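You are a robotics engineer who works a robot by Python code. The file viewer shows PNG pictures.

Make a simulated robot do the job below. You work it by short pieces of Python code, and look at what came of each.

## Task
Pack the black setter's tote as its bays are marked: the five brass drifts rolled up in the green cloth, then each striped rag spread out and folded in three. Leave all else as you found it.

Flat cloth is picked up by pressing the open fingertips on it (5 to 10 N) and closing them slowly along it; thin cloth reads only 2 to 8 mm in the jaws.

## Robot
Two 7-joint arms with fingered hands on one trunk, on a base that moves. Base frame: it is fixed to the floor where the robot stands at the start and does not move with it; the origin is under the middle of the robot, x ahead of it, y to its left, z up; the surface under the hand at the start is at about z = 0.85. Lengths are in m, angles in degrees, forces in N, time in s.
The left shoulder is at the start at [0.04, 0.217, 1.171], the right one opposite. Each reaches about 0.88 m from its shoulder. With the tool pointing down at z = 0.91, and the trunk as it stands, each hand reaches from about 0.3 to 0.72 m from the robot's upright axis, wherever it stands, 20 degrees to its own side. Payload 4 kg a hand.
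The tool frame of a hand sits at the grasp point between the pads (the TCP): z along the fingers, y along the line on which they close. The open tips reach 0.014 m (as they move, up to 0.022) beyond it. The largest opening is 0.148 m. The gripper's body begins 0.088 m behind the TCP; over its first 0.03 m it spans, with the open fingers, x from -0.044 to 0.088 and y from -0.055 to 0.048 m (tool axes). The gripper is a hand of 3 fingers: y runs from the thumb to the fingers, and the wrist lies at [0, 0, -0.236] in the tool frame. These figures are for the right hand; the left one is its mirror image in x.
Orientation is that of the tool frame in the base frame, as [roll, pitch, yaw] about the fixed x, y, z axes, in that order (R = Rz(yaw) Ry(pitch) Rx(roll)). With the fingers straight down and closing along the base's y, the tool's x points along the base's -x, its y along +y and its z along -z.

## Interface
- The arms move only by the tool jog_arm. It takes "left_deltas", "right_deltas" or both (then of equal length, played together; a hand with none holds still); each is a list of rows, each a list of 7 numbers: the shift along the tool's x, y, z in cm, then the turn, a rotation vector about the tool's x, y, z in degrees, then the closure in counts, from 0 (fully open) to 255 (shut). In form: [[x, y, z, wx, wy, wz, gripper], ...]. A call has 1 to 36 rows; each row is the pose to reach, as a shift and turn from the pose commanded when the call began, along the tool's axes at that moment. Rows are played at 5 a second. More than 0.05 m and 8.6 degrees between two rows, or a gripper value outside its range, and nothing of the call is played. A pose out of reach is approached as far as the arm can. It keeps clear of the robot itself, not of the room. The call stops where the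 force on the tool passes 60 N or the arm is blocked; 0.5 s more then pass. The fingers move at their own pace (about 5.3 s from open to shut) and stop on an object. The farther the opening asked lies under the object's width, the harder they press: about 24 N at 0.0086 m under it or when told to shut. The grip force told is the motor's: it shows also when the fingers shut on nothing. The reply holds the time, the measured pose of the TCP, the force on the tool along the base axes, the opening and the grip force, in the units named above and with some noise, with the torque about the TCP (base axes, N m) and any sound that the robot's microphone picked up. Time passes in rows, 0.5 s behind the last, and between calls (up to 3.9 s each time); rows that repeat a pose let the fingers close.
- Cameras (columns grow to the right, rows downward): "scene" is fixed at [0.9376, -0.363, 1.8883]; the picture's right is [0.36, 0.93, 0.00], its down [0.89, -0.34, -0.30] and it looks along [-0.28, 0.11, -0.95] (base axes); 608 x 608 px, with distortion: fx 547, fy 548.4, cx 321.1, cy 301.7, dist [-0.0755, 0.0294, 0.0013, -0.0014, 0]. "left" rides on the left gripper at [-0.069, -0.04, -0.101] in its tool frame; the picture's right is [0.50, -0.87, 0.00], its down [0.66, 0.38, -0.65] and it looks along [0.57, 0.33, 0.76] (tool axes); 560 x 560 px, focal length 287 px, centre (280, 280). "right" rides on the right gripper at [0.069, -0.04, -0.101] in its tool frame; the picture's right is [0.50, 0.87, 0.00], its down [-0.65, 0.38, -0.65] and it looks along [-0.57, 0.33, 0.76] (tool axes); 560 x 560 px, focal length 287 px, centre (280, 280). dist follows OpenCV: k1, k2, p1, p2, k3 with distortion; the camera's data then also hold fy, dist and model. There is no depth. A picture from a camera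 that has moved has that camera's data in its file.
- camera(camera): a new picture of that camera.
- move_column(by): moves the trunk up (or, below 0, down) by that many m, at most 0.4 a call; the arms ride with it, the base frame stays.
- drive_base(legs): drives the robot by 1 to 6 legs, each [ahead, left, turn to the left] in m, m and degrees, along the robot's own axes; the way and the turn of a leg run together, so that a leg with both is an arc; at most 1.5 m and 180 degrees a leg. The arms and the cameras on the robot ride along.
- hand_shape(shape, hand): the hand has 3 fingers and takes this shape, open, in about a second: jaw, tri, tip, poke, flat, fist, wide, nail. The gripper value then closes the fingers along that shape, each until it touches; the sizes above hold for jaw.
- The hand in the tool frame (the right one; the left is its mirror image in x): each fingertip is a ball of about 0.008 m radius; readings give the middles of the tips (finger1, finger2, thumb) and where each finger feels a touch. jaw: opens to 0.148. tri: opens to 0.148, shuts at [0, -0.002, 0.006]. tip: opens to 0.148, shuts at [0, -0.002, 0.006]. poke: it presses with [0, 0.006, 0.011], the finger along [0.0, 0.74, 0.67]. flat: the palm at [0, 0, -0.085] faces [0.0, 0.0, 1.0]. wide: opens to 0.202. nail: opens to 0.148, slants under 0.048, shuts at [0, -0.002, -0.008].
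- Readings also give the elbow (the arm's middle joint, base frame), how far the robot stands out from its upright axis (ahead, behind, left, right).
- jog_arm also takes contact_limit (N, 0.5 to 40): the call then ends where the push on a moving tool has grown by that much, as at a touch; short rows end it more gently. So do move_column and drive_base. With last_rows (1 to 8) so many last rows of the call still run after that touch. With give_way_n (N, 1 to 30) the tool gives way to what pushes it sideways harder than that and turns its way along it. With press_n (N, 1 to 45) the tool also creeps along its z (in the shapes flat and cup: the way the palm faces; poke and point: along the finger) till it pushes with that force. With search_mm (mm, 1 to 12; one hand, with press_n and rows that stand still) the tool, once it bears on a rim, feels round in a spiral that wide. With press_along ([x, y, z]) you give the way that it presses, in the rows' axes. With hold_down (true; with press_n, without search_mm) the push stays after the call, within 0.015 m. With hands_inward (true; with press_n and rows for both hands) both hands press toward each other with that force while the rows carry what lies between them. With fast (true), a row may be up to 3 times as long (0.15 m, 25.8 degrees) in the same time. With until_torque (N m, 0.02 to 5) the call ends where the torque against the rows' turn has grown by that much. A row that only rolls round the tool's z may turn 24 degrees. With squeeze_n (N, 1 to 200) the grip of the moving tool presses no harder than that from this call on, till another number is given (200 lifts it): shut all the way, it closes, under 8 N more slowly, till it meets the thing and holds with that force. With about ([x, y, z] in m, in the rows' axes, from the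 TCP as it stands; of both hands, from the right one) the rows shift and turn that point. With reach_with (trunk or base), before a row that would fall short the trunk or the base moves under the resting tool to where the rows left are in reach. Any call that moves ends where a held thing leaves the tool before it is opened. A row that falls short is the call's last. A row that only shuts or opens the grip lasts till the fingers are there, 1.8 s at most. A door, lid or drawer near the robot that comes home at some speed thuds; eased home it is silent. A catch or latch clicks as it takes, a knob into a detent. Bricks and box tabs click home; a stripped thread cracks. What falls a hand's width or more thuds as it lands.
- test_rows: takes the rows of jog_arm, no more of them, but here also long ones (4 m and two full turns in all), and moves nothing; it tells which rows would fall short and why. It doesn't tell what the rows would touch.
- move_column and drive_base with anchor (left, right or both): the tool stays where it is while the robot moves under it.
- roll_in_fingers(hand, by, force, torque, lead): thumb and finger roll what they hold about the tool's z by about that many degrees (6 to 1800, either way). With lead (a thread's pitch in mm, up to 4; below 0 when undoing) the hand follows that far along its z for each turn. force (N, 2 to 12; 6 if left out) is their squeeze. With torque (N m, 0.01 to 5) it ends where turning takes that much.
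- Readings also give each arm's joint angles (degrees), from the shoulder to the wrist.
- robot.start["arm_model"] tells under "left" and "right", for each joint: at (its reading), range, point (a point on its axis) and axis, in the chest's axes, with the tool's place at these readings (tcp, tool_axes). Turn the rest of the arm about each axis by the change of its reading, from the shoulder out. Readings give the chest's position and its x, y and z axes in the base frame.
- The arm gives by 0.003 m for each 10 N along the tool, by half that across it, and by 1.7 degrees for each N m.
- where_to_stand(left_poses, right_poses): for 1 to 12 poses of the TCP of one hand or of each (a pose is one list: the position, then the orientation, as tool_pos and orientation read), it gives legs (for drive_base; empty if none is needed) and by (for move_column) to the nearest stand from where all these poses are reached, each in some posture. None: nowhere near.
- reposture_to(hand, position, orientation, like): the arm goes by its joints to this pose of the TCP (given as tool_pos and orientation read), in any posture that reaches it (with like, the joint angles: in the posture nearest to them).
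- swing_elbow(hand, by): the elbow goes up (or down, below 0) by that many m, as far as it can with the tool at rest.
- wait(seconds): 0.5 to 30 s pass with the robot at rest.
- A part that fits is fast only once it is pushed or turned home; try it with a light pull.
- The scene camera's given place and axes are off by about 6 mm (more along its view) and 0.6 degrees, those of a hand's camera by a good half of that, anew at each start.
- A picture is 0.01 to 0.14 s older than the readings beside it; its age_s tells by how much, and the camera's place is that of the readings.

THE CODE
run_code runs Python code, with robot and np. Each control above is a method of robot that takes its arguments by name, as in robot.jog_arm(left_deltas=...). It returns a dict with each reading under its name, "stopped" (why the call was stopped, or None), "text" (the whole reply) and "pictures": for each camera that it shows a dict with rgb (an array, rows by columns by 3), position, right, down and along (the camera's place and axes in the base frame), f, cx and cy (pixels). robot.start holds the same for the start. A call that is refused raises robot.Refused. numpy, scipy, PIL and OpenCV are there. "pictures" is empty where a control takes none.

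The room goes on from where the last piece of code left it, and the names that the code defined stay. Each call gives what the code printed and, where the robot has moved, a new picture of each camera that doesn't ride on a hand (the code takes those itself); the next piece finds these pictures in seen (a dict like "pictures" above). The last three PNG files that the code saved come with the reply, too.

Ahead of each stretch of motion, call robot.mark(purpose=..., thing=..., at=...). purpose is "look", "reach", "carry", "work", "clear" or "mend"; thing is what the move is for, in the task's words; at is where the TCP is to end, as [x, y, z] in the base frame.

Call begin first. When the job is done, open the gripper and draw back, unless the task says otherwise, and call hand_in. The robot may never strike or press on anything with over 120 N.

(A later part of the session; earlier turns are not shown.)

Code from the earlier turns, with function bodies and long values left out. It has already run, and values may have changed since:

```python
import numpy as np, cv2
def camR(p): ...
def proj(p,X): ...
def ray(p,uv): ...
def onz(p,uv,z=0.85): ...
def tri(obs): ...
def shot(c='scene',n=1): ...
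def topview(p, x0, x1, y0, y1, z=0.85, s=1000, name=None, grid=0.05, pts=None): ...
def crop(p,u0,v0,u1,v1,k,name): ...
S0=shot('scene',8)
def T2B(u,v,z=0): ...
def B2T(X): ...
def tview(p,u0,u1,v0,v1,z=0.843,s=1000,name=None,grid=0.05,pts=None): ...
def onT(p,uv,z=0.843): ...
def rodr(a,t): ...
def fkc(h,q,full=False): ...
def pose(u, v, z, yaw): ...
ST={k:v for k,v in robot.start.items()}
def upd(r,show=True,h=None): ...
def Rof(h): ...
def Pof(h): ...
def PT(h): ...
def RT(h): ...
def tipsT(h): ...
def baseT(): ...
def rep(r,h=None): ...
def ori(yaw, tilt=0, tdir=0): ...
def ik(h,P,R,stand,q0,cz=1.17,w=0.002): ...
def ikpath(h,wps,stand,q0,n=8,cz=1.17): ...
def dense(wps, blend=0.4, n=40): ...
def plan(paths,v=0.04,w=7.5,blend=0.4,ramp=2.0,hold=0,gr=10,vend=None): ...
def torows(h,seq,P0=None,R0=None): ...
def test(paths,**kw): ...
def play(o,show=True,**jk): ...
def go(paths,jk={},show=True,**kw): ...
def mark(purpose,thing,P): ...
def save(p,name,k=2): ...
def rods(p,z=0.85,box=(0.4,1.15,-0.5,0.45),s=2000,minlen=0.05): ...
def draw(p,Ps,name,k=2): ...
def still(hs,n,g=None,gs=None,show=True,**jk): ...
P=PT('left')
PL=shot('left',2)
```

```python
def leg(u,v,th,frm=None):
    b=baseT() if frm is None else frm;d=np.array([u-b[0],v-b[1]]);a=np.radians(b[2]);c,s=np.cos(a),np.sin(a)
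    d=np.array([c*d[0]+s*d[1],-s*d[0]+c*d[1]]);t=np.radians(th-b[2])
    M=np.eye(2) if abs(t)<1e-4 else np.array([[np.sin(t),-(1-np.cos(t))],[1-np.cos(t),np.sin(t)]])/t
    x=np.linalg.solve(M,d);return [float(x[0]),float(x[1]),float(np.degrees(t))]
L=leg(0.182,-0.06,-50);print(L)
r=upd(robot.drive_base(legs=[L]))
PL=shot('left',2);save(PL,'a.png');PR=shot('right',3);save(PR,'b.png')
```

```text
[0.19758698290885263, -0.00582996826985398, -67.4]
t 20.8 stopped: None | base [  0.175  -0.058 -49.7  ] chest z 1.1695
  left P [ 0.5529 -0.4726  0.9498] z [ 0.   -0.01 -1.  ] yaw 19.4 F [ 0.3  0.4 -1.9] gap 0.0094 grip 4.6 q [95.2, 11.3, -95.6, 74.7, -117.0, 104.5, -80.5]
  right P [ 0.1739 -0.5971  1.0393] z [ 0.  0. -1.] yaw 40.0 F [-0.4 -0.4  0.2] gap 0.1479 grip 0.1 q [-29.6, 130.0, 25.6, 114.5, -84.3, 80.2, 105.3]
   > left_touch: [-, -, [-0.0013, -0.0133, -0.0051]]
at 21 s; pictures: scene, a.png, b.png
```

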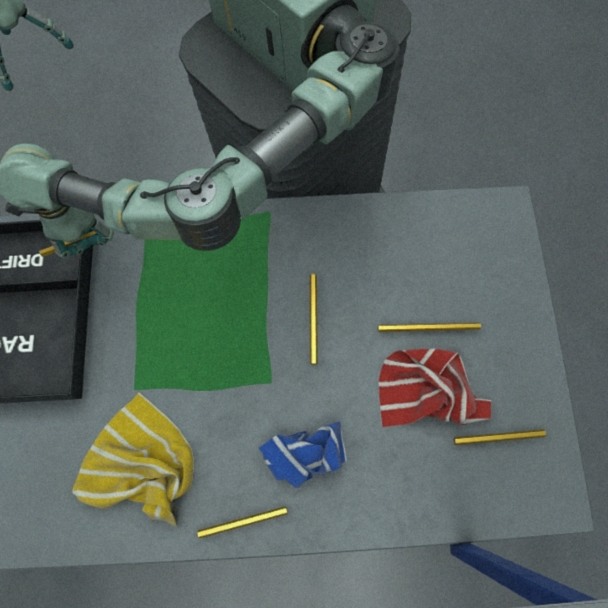

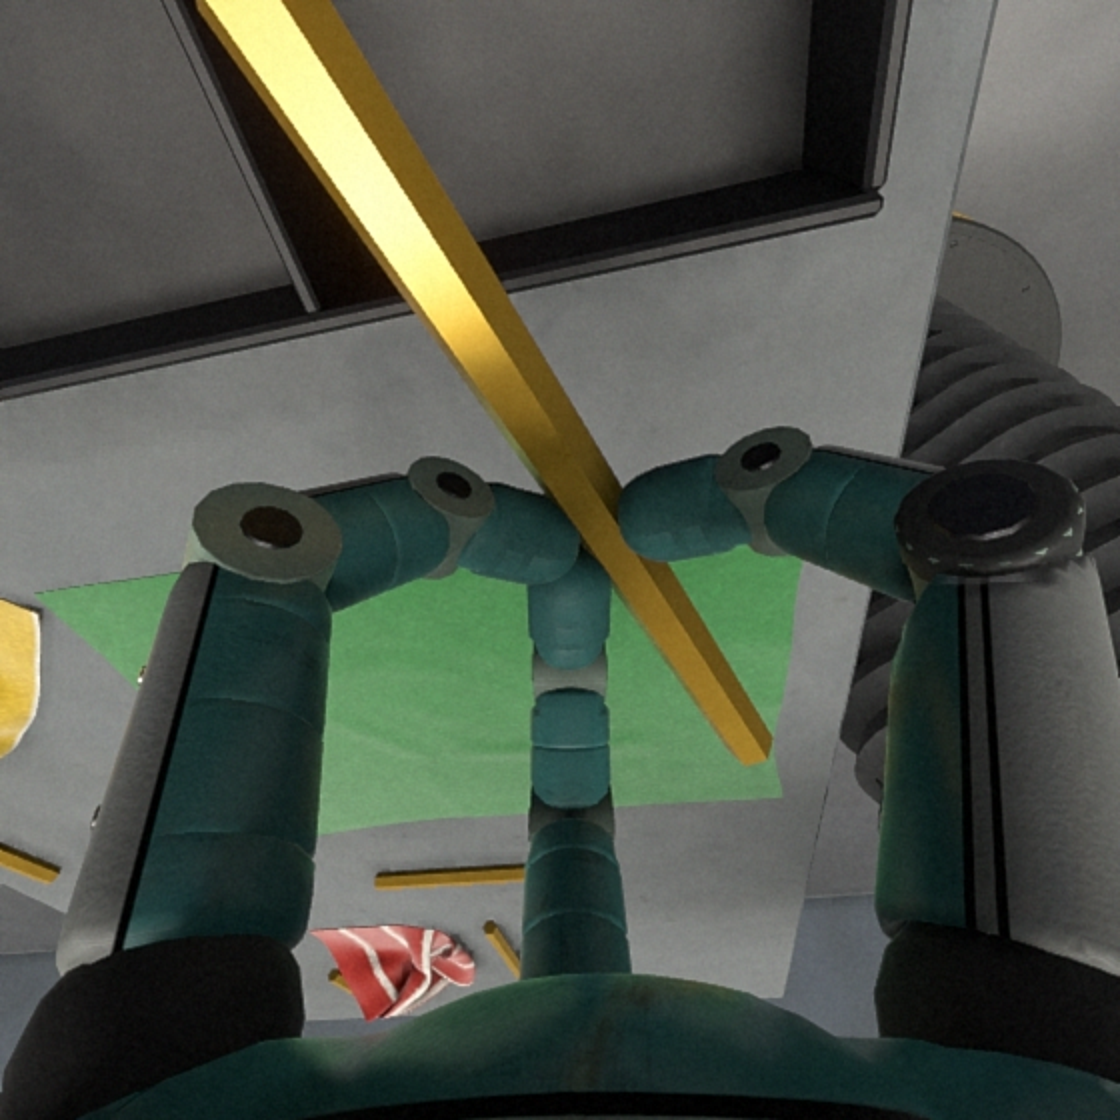

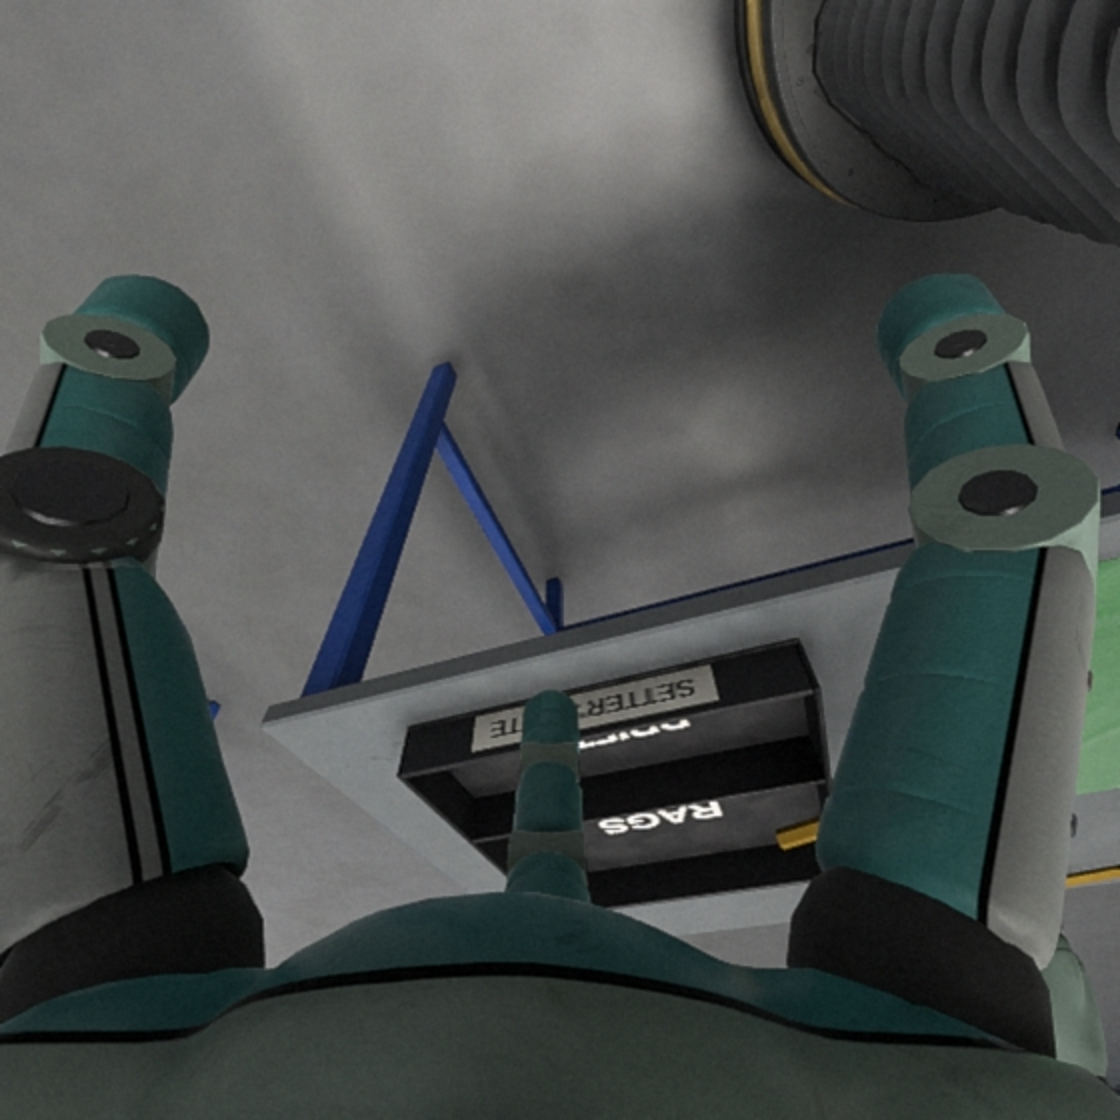

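```python
print('leg foot',onT(PR,[(222,183),(277,290),(559,215)],0).round(3))
print('table corner',onT(PR,[(131.5,361.5)],0.85).round(3))
print('tote bottom near',onT(PR,[(204.5,363),(400,319.5)],0.85).round(3))
for z in (0.895,0.90,0.905,0.91): print(z,'rim R',onT(PR,[(199,387.5),(408,345)],z).round(3),'rim L',onT(PL,[(441,103),(157,154)],z).round(3))
print(B2T(tri([(PR,(408,345)),(S0,(83,218)),(PL,(441,100))])[0]),tri([(PR,(408,345)),(S0,(83,218)),(PL,(441,100))])[1])
tview(PR,0.4,0.95,-1.0,-0.4,z=0.903,s=1600,name='a.png')
tview(S0,0.4,0.95,-0.8,-0.1,z=0.903,s=1600,name='b.png')
tview(S0,0.4,0.95,-0.55,-0.05,z=0.852,s=2000,name='c.png')
TOTEPIC=PR
```

```text
leg foot [[ 0.455 -0.943  0.   ]
 [ 1.086 -0.941  0.   ]
 [ 1.098  0.383  0.   ]]
table corner [[ 0.421 -0.963  0.85 ]]
tote bottom near [[ 0.47  -0.846  0.85 ]
 [ 0.472 -0.511  0.85 ]]
0.895 rim R [[ 0.472 -0.848  0.895]
 [ 0.474 -0.514  0.895]] rim L [[ 0.468 -0.512  0.895]
 [ 0.61  -0.515  0.895]]
0.9 rim R [[ 0.465 -0.842  0.9  ]
 [ 0.466 -0.515  0.9  ]] rim L [[ 0.471 -0.513  0.9  ]
 [ 0.607 -0.517  0.9  ]]
0.905 rim R [[ 0.457 -0.836  0.905]
 [ 0.459 -0.516  0.905]] rim L [[ 0.473 -0.515  0.905]
 [ 0.605 -0.518  0.905]]
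0.91 rim R [[ 0.449 -0.831  0.91 ]
 [ 0.451 -0.517  0.91 ]] rim L [[ 0.475 -0.516  0.91 ]
 [ 0.603 -0.519  0.91 ]]
[ 0.47626997 -0.51539468  0.89474823] [array([-1. ,  0.9]), array([ 1.2, -3.8]), array([-16.9,  -1.2])]
at 21 s; pictures: a.png, b.png, c.png
```

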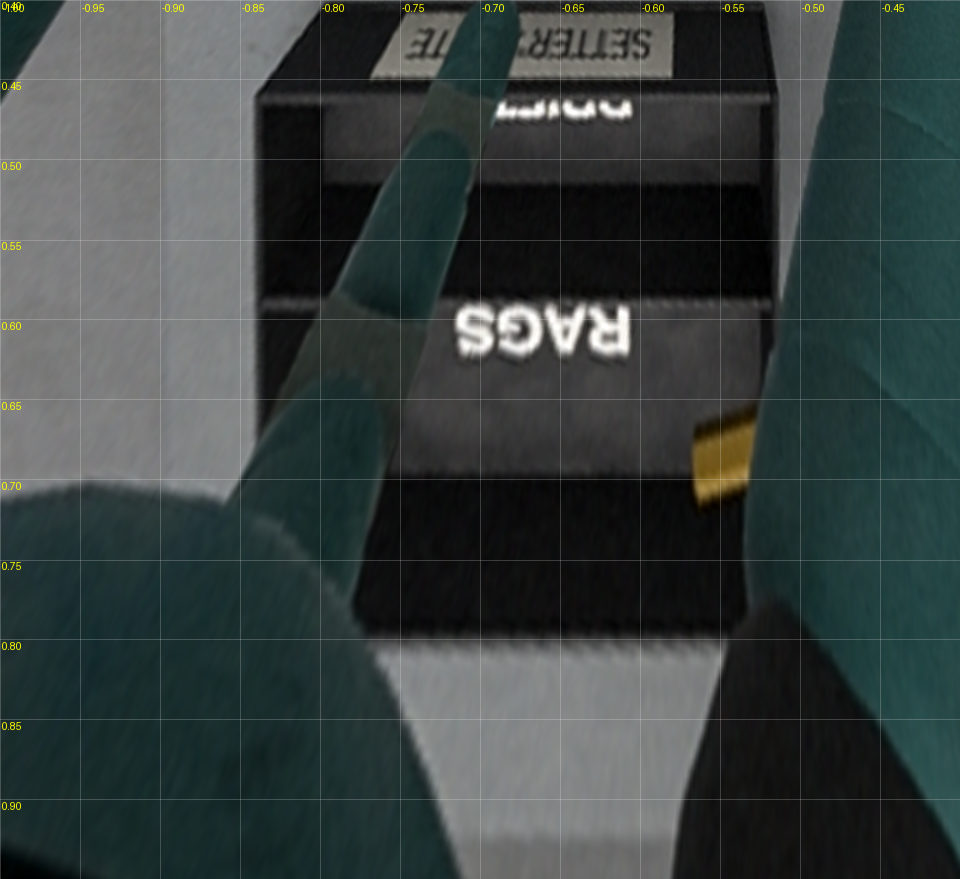

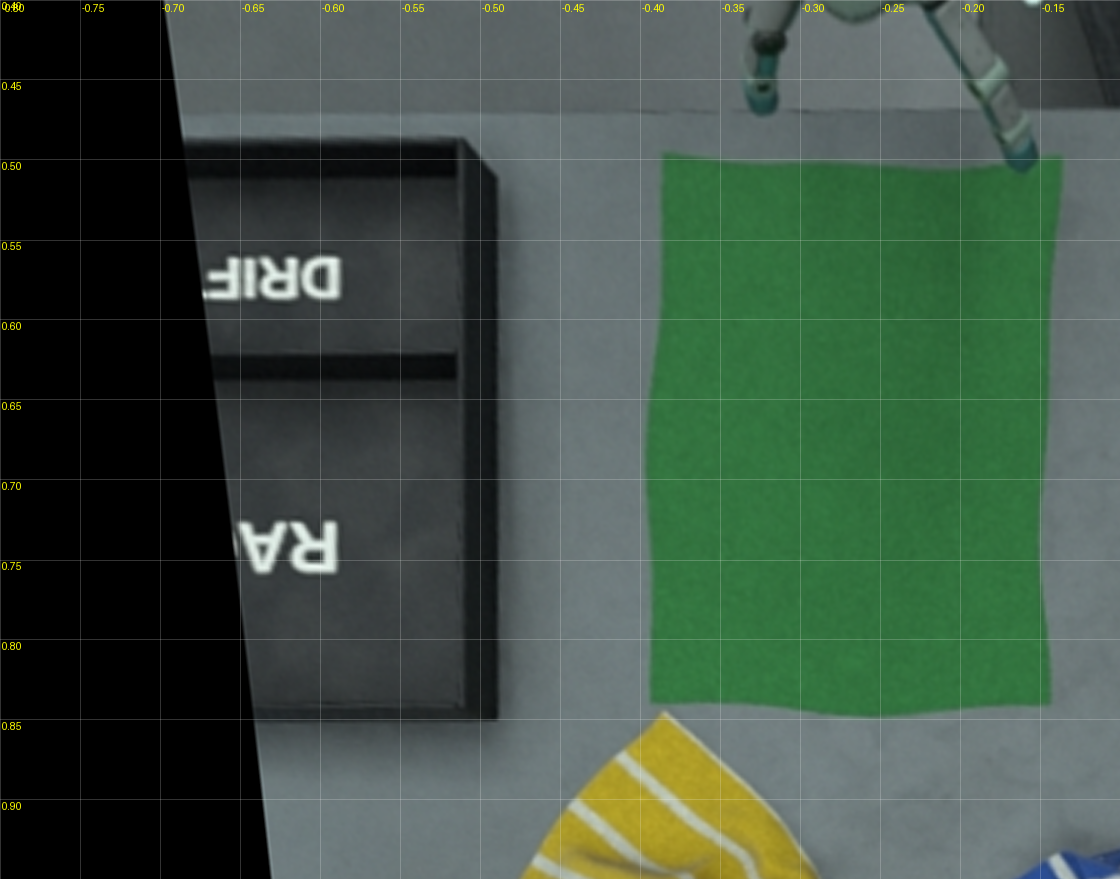

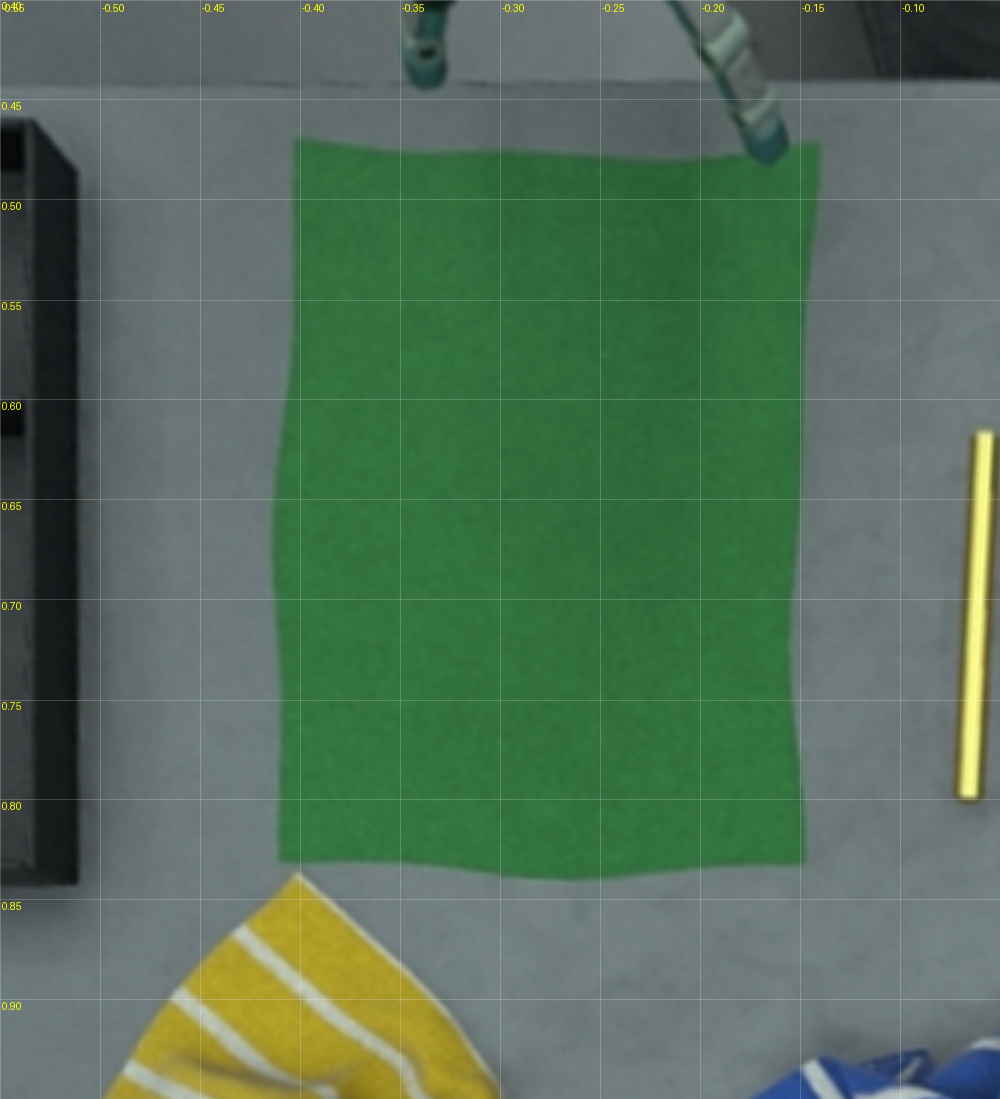

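```python
def held(h='left'):
    p=shot(h,2);P=PT(h);R=RT(h)
    o=rods(p,z=P[2]+0.008,box=(P[0]-0.13,P[0]+0.13,P[1]-0.13,P[1]+0.13),minlen=0.04)
    for c,a,L,W in o: print('rod in tool',(R.T@(np.r_[c,P[2]]-P))[:2].round(4),'angle',a,'hand yaw',round(np.degrees(np.arctan2(R[1,1],R[0,1])),1),L,W)
held()
path={'left':[((0.70,-0.30,0.93),ori(2)),((0.7155,-0.281,0.862),ori(0))]}
test(path)
mark('carry','brass drift',(0.7155,-0.281,0.853))
r=go(path,v=[0.04,0.025])
held()
r=go({'left':[((0.7155,-0.281,0.850),ori(0))]},v=0.003,ramp=1,jk=dict(contact_limit=3))
PL=shot('left',2);save(PL,'a.png')
```

```text
rod in tool [ 0.0037 -0.0124] angle 109.5 hand yaw 19.4 0.197 0.0127
10 rows; every row is in reach
left fingertips at the last pose, as now bent (base frame): [[0.599, -0.491, 0.869], [0.604, -0.48, 0.869], [0.579, -0.478, 0.869]]
t 24.0 stopped: None | base [  0.175  -0.058 -49.7  ] chest z 1.1695
  left P [ 0.716  -0.2805  0.8615] z [ 0. -0. -1.] yaw 0.2 F [-0.1  0.2 -1.7] gap 0.0094 grip 5.2 q [90.5, 45.4, -103.8, 94.9, -118.2, 91.0, -107.2]
   > left_touch: [-, -, [0.0005, -0.014, -0.0046]]
   > left joints allow a turn about the tool's z of: [70.0, -310.0]
rod in tool [ 0.0041 -0.0125] angle 90.1 hand yaw 0.2 0.197 0.0129
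t 25.7 stopped: stopped in row 5 (left hand): the force on the tool changed by as much as was asked; the commanded pose now lies on the row's line, as far along as the tool got | base [  0.175  -0.058 -49.7  ] chest z 1.1695
  left P [ 0.7148 -0.2815  0.8539] z [-0.01  0.   -1.  ] yaw -0.2 F [ 0.4  0.2 -0.6] gap 0.0095 grip 4.6 q [89.5, 45.0, -103.8, 94.3, -118.0, 90.3, -107.5]
   > left_touch: [-, -, [0.0002, -0.0141, -0.0052]]
   > left joints allow a turn about the tool's z of: [70.0, -310.0]
   > stopped in row 5 (left hand): the force on the tool changed by as much as was asked; the commanded pose now lies on the row's line, as far along as the tool got
at 26 s; pictures: scene, a.png
```

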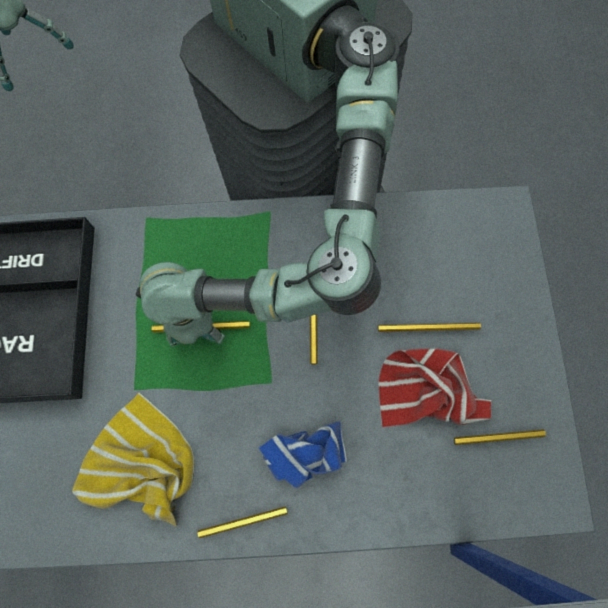

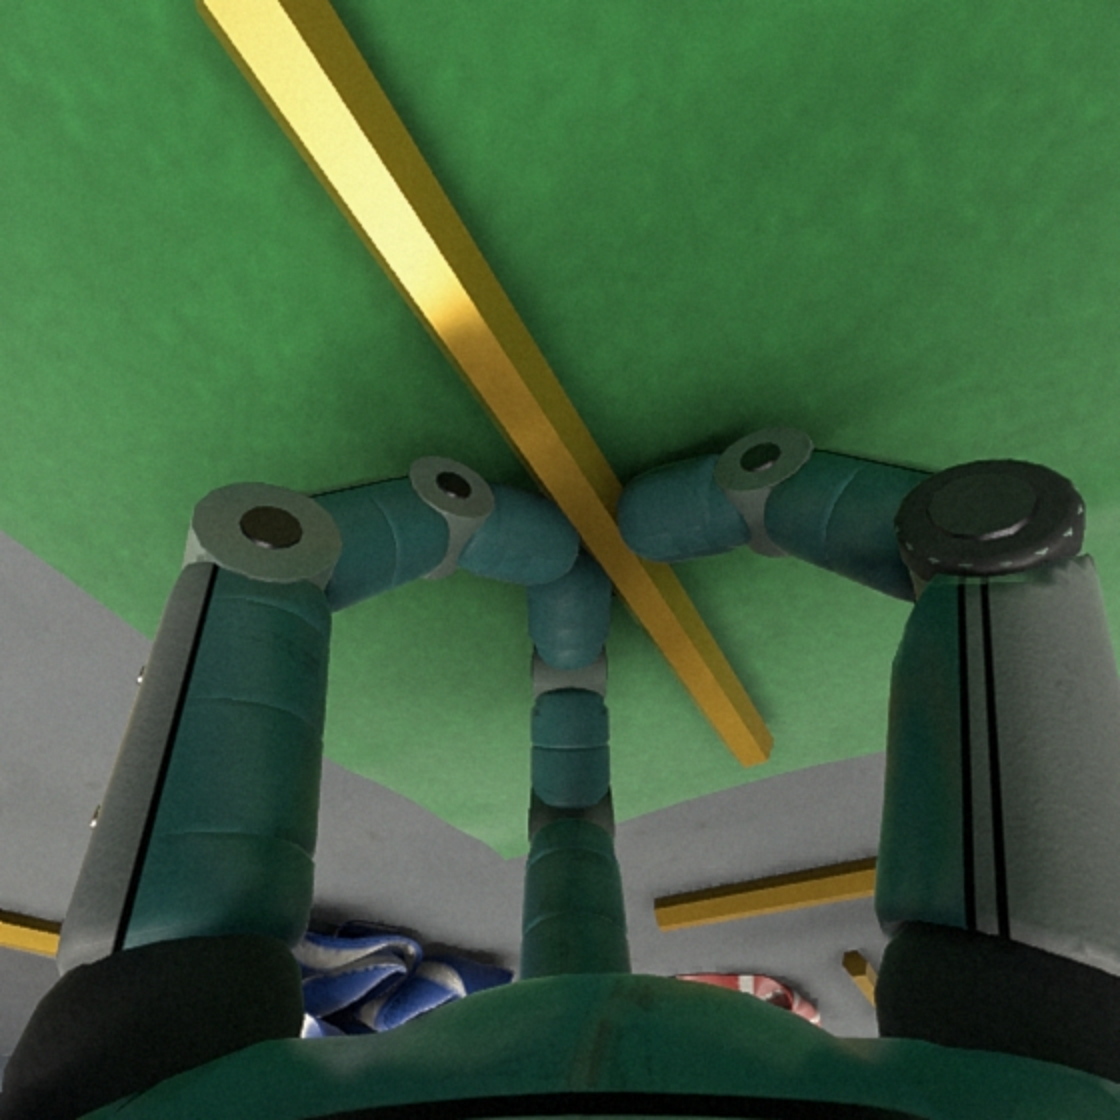

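```python
def release(h,g,dz=0.001,n=4):
    P=PT(h);R=RT(h);return play({h:[(P+[0,0,dz],R,g)]*n},show=False)
mark('clear','brass drift',(0.715,-0.281,0.90))
release('left',200,n=3)
P=PT('left')
mark('reach','brass drift',(0.707,-0.0545,0.85))
path={'left':[((P[0],P[1],0.905),ori(3),185),((0.707,-0.0545,0.915),ori(85),185),((0.707,-0.0545,0.874),ori(87.3),185)]}
test(path)
r=go(path,v=[0.025,0.04,0.02])
held()
PL=shot('left',2);save(PL,'a.png')
print(rods(PL,z=0.858,box=(0.55,0.85,-0.15,0.05)))
```

```text
16 rows; every row is in reach
left fingertips at the last pose, as now bent (base frame): [[0.681, -0.262, 0.882], [0.642, -0.247, 0.882], [0.649, -0.288, 0.882]]
t 30.6 stopped: None | base [  0.175  -0.058 -49.7  ] chest z 1.1696
  left P [ 0.7067 -0.0534  0.8736] z [-0. -0. -1.] yaw 87.4 F [-0.3  0.3  0.1] gap 0.0387 grip 0.0 q [86.2, 82.4, -98.2, 125.0, -126.6, 96.1, -28.5]
   > left joints allow a turn about the tool's z of: [140.0, -200.0]
rod in tool [-0.0078 -0.0158] angle -2.3 hand yaw 87.4 0.153 0.0107
[(array([ 0.6987, -0.0629]), np.float64(-2.3), np.float64(0.192), np.float64(0.0133))]
at 31 s; pictures: scene, a.png
```

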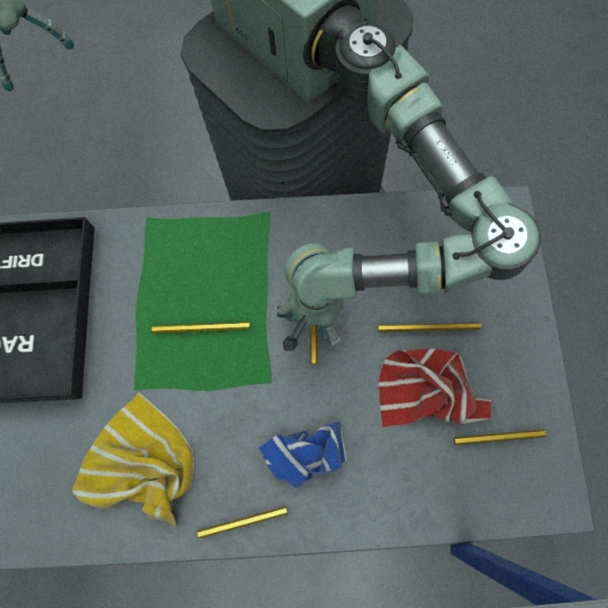

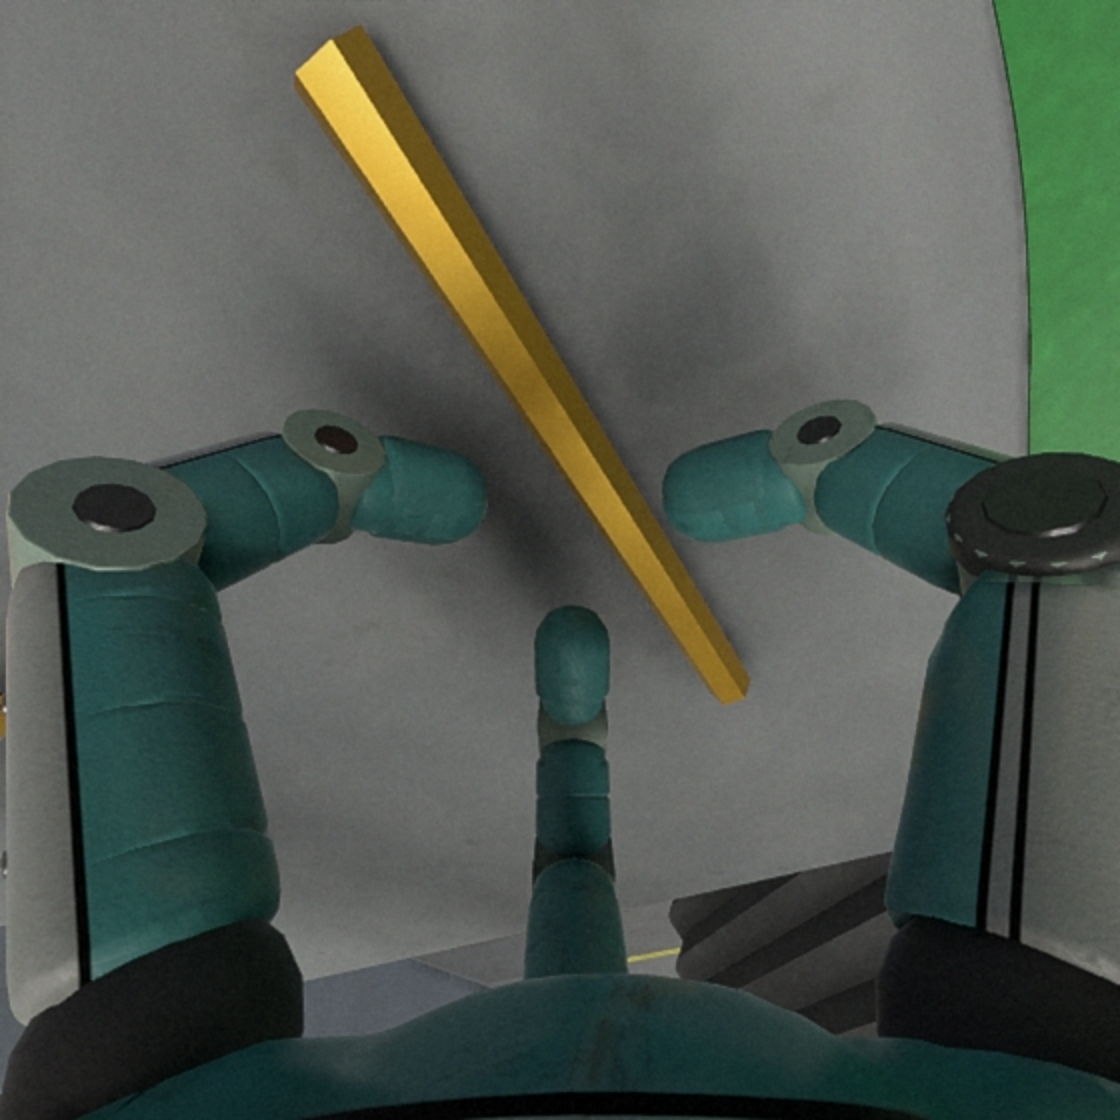

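```python
def pickrod(u,v,yaw,z=0.8505):
    go({'left':[((u,v,z),ori(yaw),188)]},v=0.012,ramp=1,show=False)
    r=still('left',3,g=255,press_n=3,squeeze_n=12)
    print(ST['left_fingertips'])
    return ST['left_finger_gap']
gap=pickrod(0.704,-0.054,87.6)
if 0.006<gap<0.016:
    mark('carry','brass drift',(0.735,-0.281,0.854))
    P=PT('left')
    go({'left':[((P[0],P[1],0.875),ori(87.6))]},v=0.008,ramp=1)
    held()
```

```text
t 34.4 stopped: None | base [  0.175  -0.058 -49.7  ] chest z 1.1696
  left P [ 0.7043 -0.0543  0.8508] z [ 0.  0. -1.] yaw 87.3 F [-0.2  0.6  2.5] gap 0.0097 grip 4.5 q [83.0, 81.2, -99.3, 124.3, -127.9, 92.4, -25.9]
   > left_mean force: [0.09, 0.58, 2.61]
   > left_touch: [[-0.0034, 0.0031, -0.0039], [0.003, 0.0024, -0.0036], [-0.0001, -0.0146, -0.0062]]
   > right_mean force: [-0.1, 0.01, 0.24]
   > left joints allow a turn about the tool's z of: [150.0, -200.0]
[[-0.0078, 0.0048, -0.0081], [0.0059, 0.0044, -0.0078], [0.0002, -0.0199, -0.0081]]
t 36.2 stopped: None | base [  0.175  -0.058 -49.7  ] chest z 1.1695
  left P [ 0.7047 -0.0544  0.8739] z [-0. -0. -1.] yaw 87.8 F [-0.3  0.4 -2.4] gap 0.0094 grip 4.7 q [85.4, 82.3, -97.3, 125.3, -126.7, 96.5, -27.8]
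   > left_touch: [-, [0.0024, 0.0013, -0.0038], [-0.0001, -0.0142, -0.0048]]
   > left joints allow a turn about the tool's z of: [140.0, -200.0]
rod in tool [ 0.002  -0.0131] angle -1.0 hand yaw 87.8 0.187 0.0127
rod in tool [-0.0312  0.1088] angle 92.2 hand yaw 87.8 0.045 0.0104
at 36 s; pictures: scene
```

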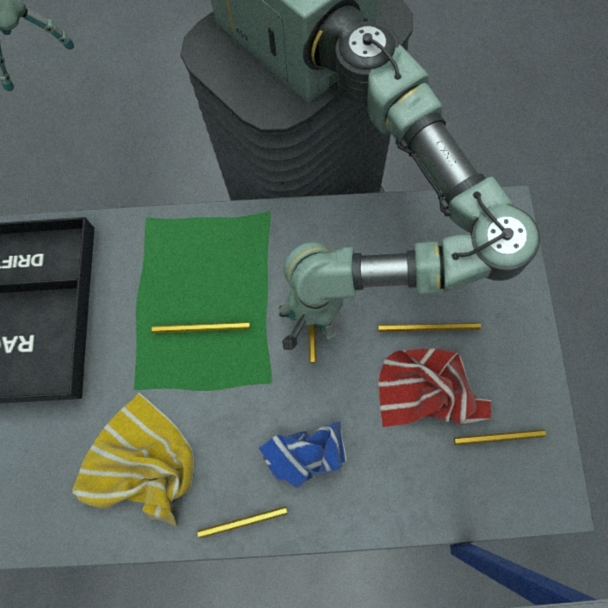

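```python
print(rods(seen['scene']))
path={'left':[((0.706,-0.07,0.915),ori(95)),((0.734,-0.279,0.905),ori(176)),((0.734,-0.279,0.862),ori(178.8))]}
test(path)
r=go(path,v=[0.03,0.04,0.018])
held()
PL=shot('left',2);save(PL,'a.png')
print(rods(PL,z=0.864,box=(0.6,0.85,-0.45,-0.1)))
```

```text
[(array([ 0.7146, -0.2848]), np.float64(89.3), np.float64(0.192), np.float64(0.0114)), (array([ 0.7608, -0.0666]), np.float64(-1.6), np.float64(0.071), np.float64(0.0109)), (array([0.7395, 0.1664]), np.float64(87.9), np.float64(0.204), np.float64(0.0118)), (array([0.9583, 0.275 ]), np.float64(91.0), np.float64(0.175), np.float64(0.0118)), (array([ 1.0784, -0.2081]), np.float64(101.8), np.float64(0.164), np.float64(0.0123))]
15 rows; every row is in reach
left fingertips at the last pose, as now bent (base frame): [[0.613, -0.48, 0.87], [0.609, -0.492, 0.87], [0.633, -0.494, 0.87]]
t 40.0 stopped: None | base [  0.175  -0.058 -49.7  ] chest z 1.1672
  left P [ 0.7332 -0.2795  0.8616] z [ 0.  0. -1.] yaw 178.6 F [-0.   0.7 -1.6] gap 0.0094 grip 5.6 q [78.6, 46.1, -84.4, 91.6, -131.9, 106.0, 60.3]
   > left_touch: [-, -, [-0.0004, -0.0138, -0.0048]]
   > left joints allow a turn about the tool's z of: [240.0, -130.0]
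rod in tool [0.064  0.0134] angle 80.3 hand yaw 178.6 0.049 0.0114
rod in tool [-0.0644  0.0168] angle 89.0 hand yaw 178.6 0.061 0.0134
rod in tool [ 0.0012 -0.0128] angle 89.8 hand yaw 178.6 0.186 0.0129
[(array([ 0.7149, -0.3509]), np.float64(80.3), np.float64(0.052), np.float64(0.0121)), (array([ 0.7146, -0.2145]), np.float64(89.1), np.float64(0.064), np.float64(0.0141)), (array([ 0.7443, -0.285 ]), np.float64(89.8), np.float64(0.197), np.float64(0.0137))]
at 40 s; pictures: scene, a.png
```

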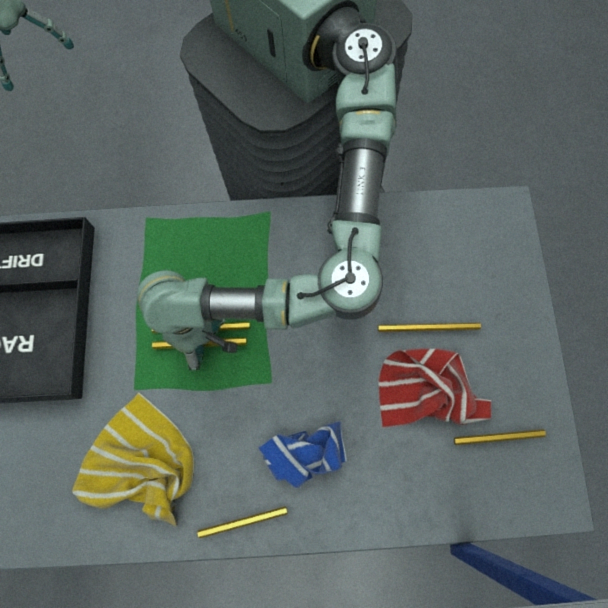

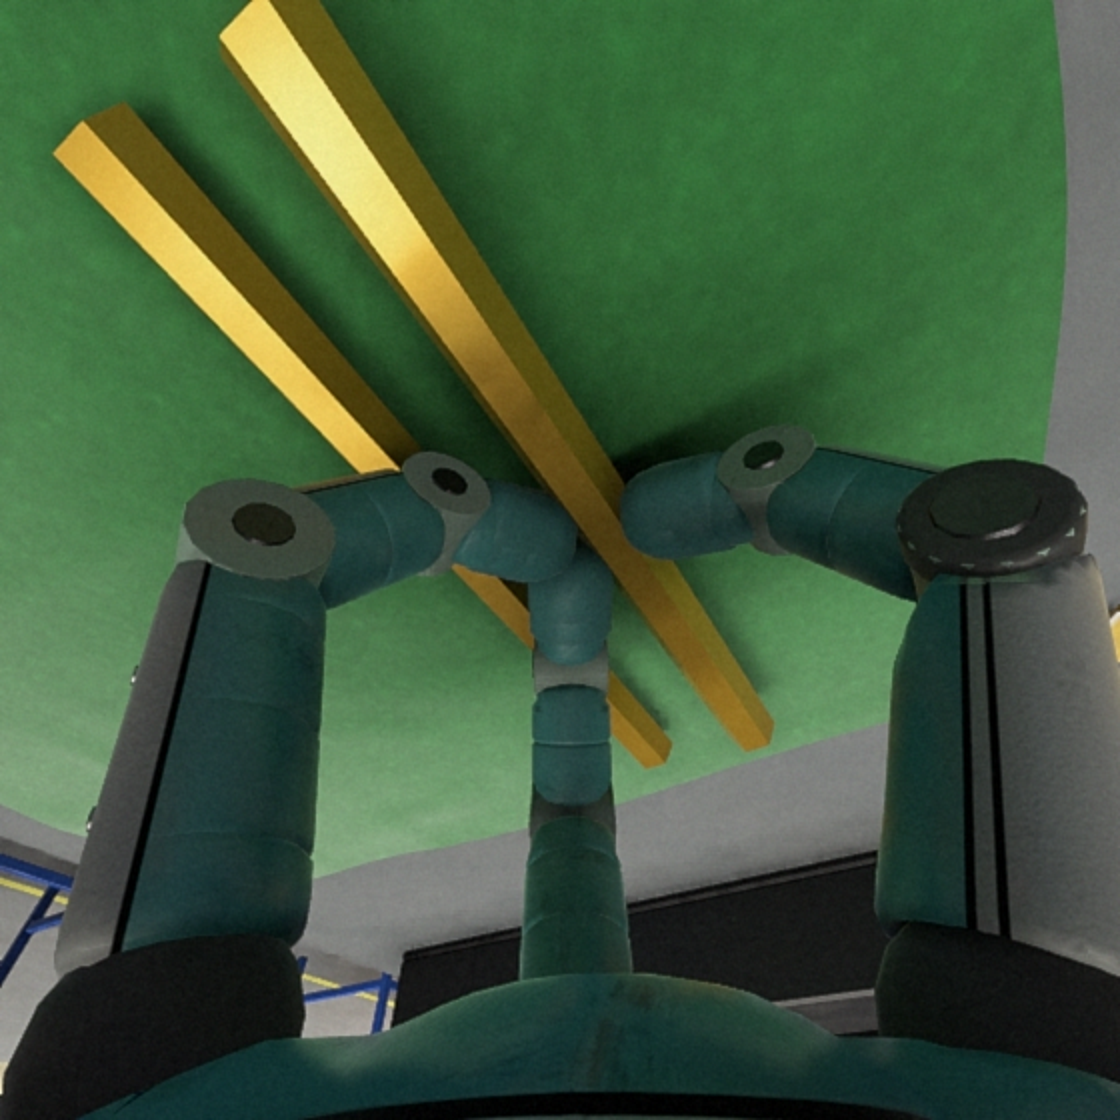

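```python
go({'left':[((0.7365,-0.2795,0.854),ori(178.3))]},v=0.004,ramp=1,show=False)
mark('clear','brass drift',(0.7365,-0.28,0.90))
release('left',218,dz=0.0005,n=3)
print(ST['left_finger_gap'],ST['left_wrist_force'])
P=PT('left')
mark('reach','brass drift',(0.730,0.166,0.85))
path={'left':[((P[0],P[1],0.91),ori(178),212),((0.7305,0.166,0.92),ori(178),185),((0.7305,0.166,0.874),ori(178),185)]}
test(path)
r=go(path,v=[0.025,0.045,0.02])
PL=shot('left',2);save(PL,'a.png')
print(rods(PL,z=0.858,box=(0.65,0.8,0.0,0.35)));print(rods(shot('scene',3)))
```

```text
0.0222 [0.3, 0.4, 0.9]
16 rows; every row is in reach
left fingertips at the last pose, as now bent (base frame): [[0.745, -0.045, 0.88], [0.733, -0.077, 0.88], [0.766, -0.069, 0.88]]
t 47.1 stopped: None | base [  0.175  -0.058 -49.7  ] chest z 1.1715
  left P [0.7328 0.1665 0.8726] z [-0.01 -0.   -1.  ] yaw 178.1 F [-0.5  0.3  0.3] gap 0.04 grip 0.0 q [79.1, 114.0, -96.6, 118.2, -119.0, 87.1, 27.0]
   > left joints allow a turn about the tool's z of: [200.0, -180.0]
[(array([0.7366, 0.1619]), np.float64(88.4), np.float64(0.211), np.float64(0.0132))]
[(array([0.6288, 0.2197]), np.float64(-27.1), np.float64(0.057), np.float64(0.0039)), (array([ 0.712 , -0.2836]), np.float64(87.9), np.float64(0.193), np.float64(0.0123)), (array([0.7376, 0.1083]), np.float64(87.7), np.float64(0.087), np.float64(0.0119)), (array([ 0.7477, -0.286 ]), np.float64(90.1), np.float64(0.183), np.float64(0.0115)), (array([0.9583, 0.275 ]), np.float64(91.1), np.float64(0.175), np.float64(0.0119)), (array([ 1.0784, -0.2081]), np.float64(101.8), np.float64(0.164), np.float64(0.0122))]
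at 47 s; pictures: scene, a.png
```

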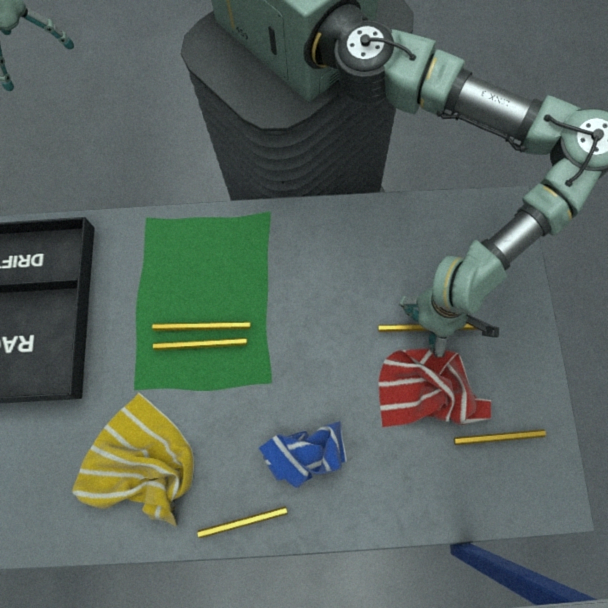

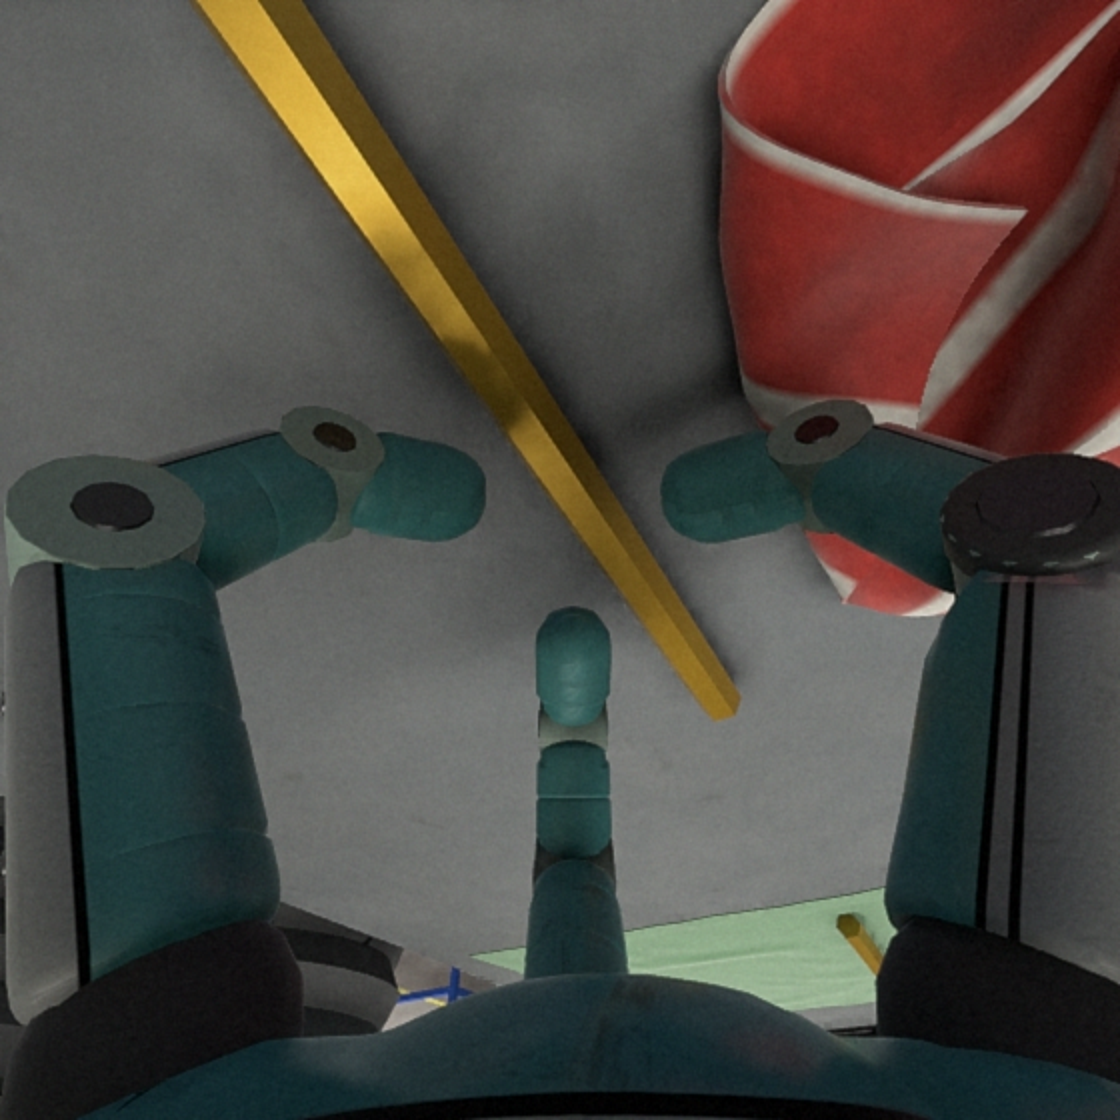

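```python
gap=pickrod(0.7275,0.1655,178.3)
if 0.006<gap<0.016:
    mark('carry','brass drift',(0.718,-0.28,0.866))
    P=PT('left')
    go({'left':[((P[0],P[1],0.875),ori(178.3))]},v=0.008,ramp=1)
    held()
    if ST['left_finger_gap']>0.006:
        go({'left':[((P[0]-0.01,P[1]-0.02,0.925),ori(178.5)),((0.718,-0.2795,0.92),ori(178.5)),((0.718,-0.2795,0.874),ori(178.8))]},v=[0.03,0.045,0.018])
        held();PL=shot('left',2);save(PL,'a.png')
        print(rods(PL,z=0.862,box=(0.6,0.85,-0.45,-0.1)))
```

```text
t 51.3 stopped: None | base [  0.175  -0.058 -49.7  ] chest z 1.1715
  left P [0.7271 0.1645 0.8521] z [ 0. -0. -1.] yaw 178.0 F [-0.4  0.2  3.5] gap 0.0066 grip 5.0 q [79.3, 113.5, -101.0, 119.0, -120.2, 82.0, 30.8]
   > left_mean force: [-0.24, 0.18, 3.7]
   > left_touch: [[-0.002, 0.0011, -0.0031], -, [0.0005, -0.0152, -0.0051]]
   > right_mean force: [-0.42, -0.19, 0.01]
   > left joints allow a turn about the tool's z of: [210.0, -180.0]
[[-0.0066, 0.0037, -0.0065], [0.0074, 0.004, -0.0061], [-0.0005, -0.0208, -0.0083]]
t 52.7 stopped: None | base [  0.175  -0.058 -49.7  ] chest z 1.1715
  left P [0.7274 0.1643 0.8738] z [-0.    0.01 -1.  ] yaw 178.0 F [-0.1  0.5 -2.3] gap 0.0049 grip 12.0 q [77.7, 114.2, -95.7, 120.0, -119.6, 86.7, 28.9]
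   > left_touch: [-, -, [-0.0012, -0.0154, -0.0023]]
   > left joints allow a turn about the tool's z of: [210.0, -180.0]
rod in tool [ 0.0027 -0.0132] angle 88.3 hand yaw 178.0 0.193 0.0121
at 53 s; pictures: scene
```

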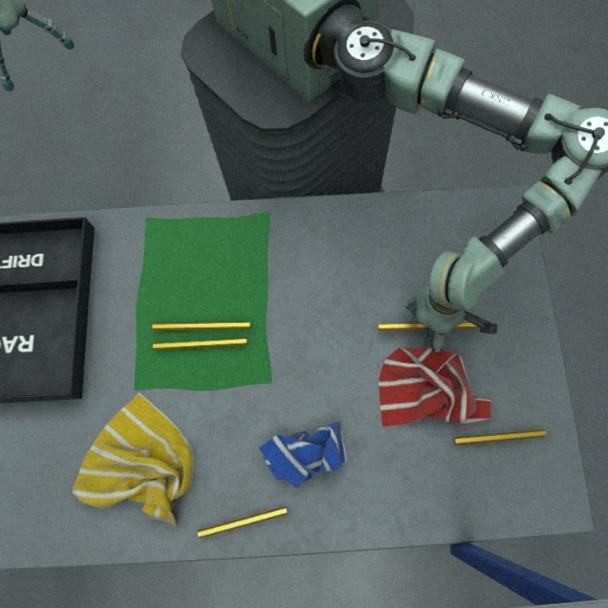

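```python
print(ST['left_fingertips']);PL=shot('left',2);save(PL,'a.png')
```

```text
[[-0.0053, 0.0034, -0.0057], [0.006, 0.0029, -0.0064], [-0.0008, -0.0198, -0.0077]]
at 53 s; pictures: a.png
```

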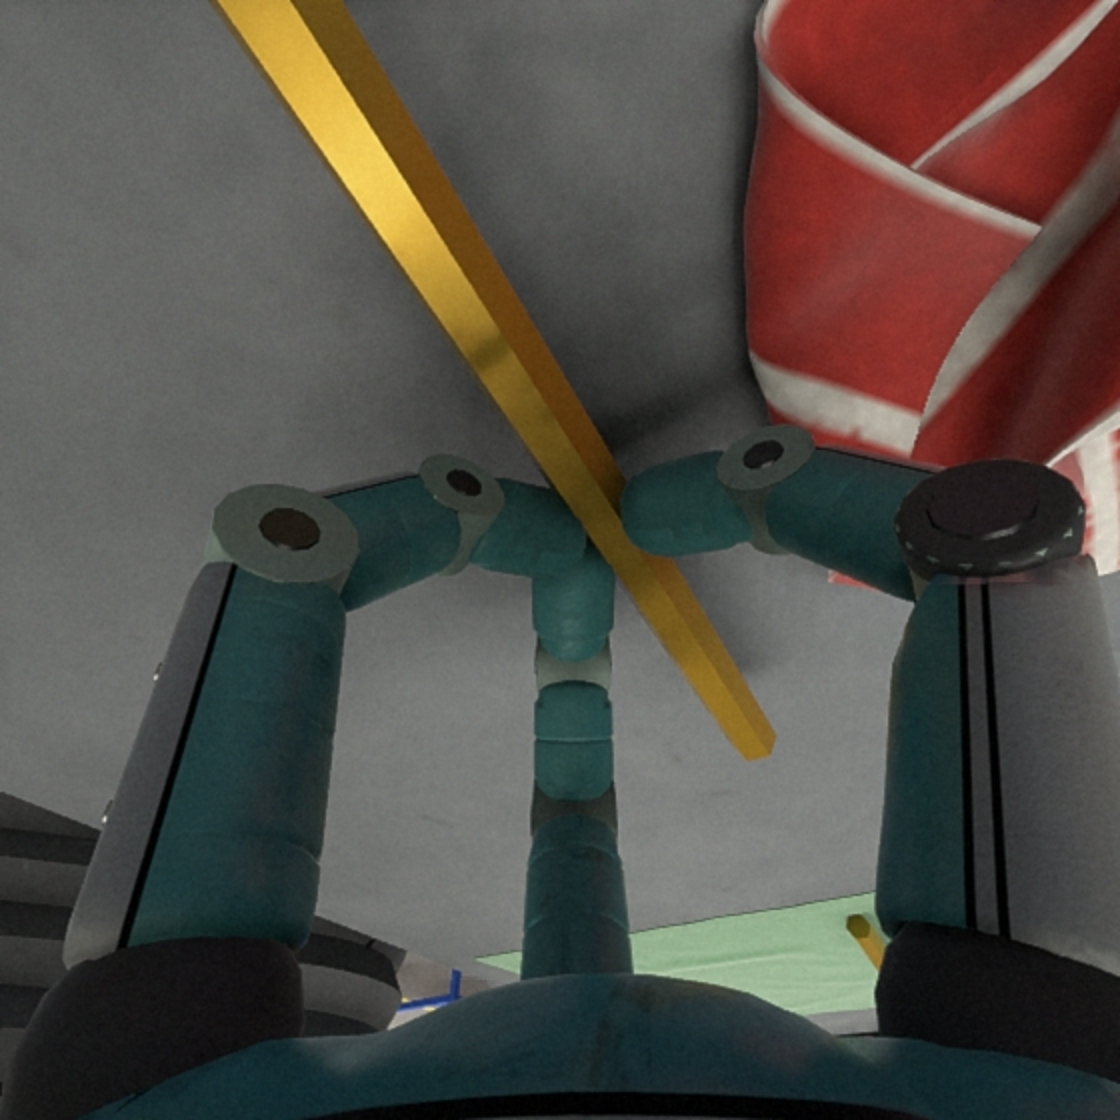

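```python
go({'left':[((0.718,0.13,0.897),ori(178.3)),((0.718,-0.25,0.895),ori(178.7)),((0.718,-0.2795,0.876),ori(178.7))]},v=[0.025,0.04,0.02],ramp=3)
held();PL=shot('left',2);save(PL,'a.png')
print(rods(PL,z=0.862,box=(0.6,0.85,-0.45,-0.1)))
```

```text
t 57.3 stopped: None | base [  0.175  -0.058 -49.7  ] chest z 1.1691
  left P [ 0.7205 -0.2791  0.877 ] z [ 0. -0. -1.] yaw 179.0 F [-0.4  0.7 -2.1] gap 0.0049 grip 11.7 q [81.3, 46.6, -86.6, 94.9, -130.0, 105.9, 63.7]
   > left_touch: [-, -, [0.0002, -0.0151, -0.0014]]
   > left joints allow a turn about the tool's z of: [240.0, -130.0]
rod in tool [0.0425 0.0009] angle 84.0 hand yaw 179.0 0.046 0.0101
rod in tool [ 0.0038 -0.0111] angle 91.7 hand yaw 179.0 0.196 0.0208
rod in tool [-0.048  -0.0275] angle 91.9 hand yaw 179.0 0.076 0.0098
rod in tool [ 0.0385 -0.0292] angle 90.4 hand yaw 179.0 0.049 0.0099
[(array([ 0.7086, -0.3486]), np.float64(83.7), np.float64(0.059), np.float64(0.0126)), (array([ 0.7243, -0.301 ]), np.float64(91.7), np.float64(0.244), np.float64(0.0259)), (array([ 0.7459, -0.2367]), np.float64(91.7), np.float64(0.094), np.float64(0.0123)), (array([ 0.7461, -0.3445]), np.float64(90.3), np.float64(0.061), np.float64(0.0124))]
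at 57 s; pictures: scene, a.png
```

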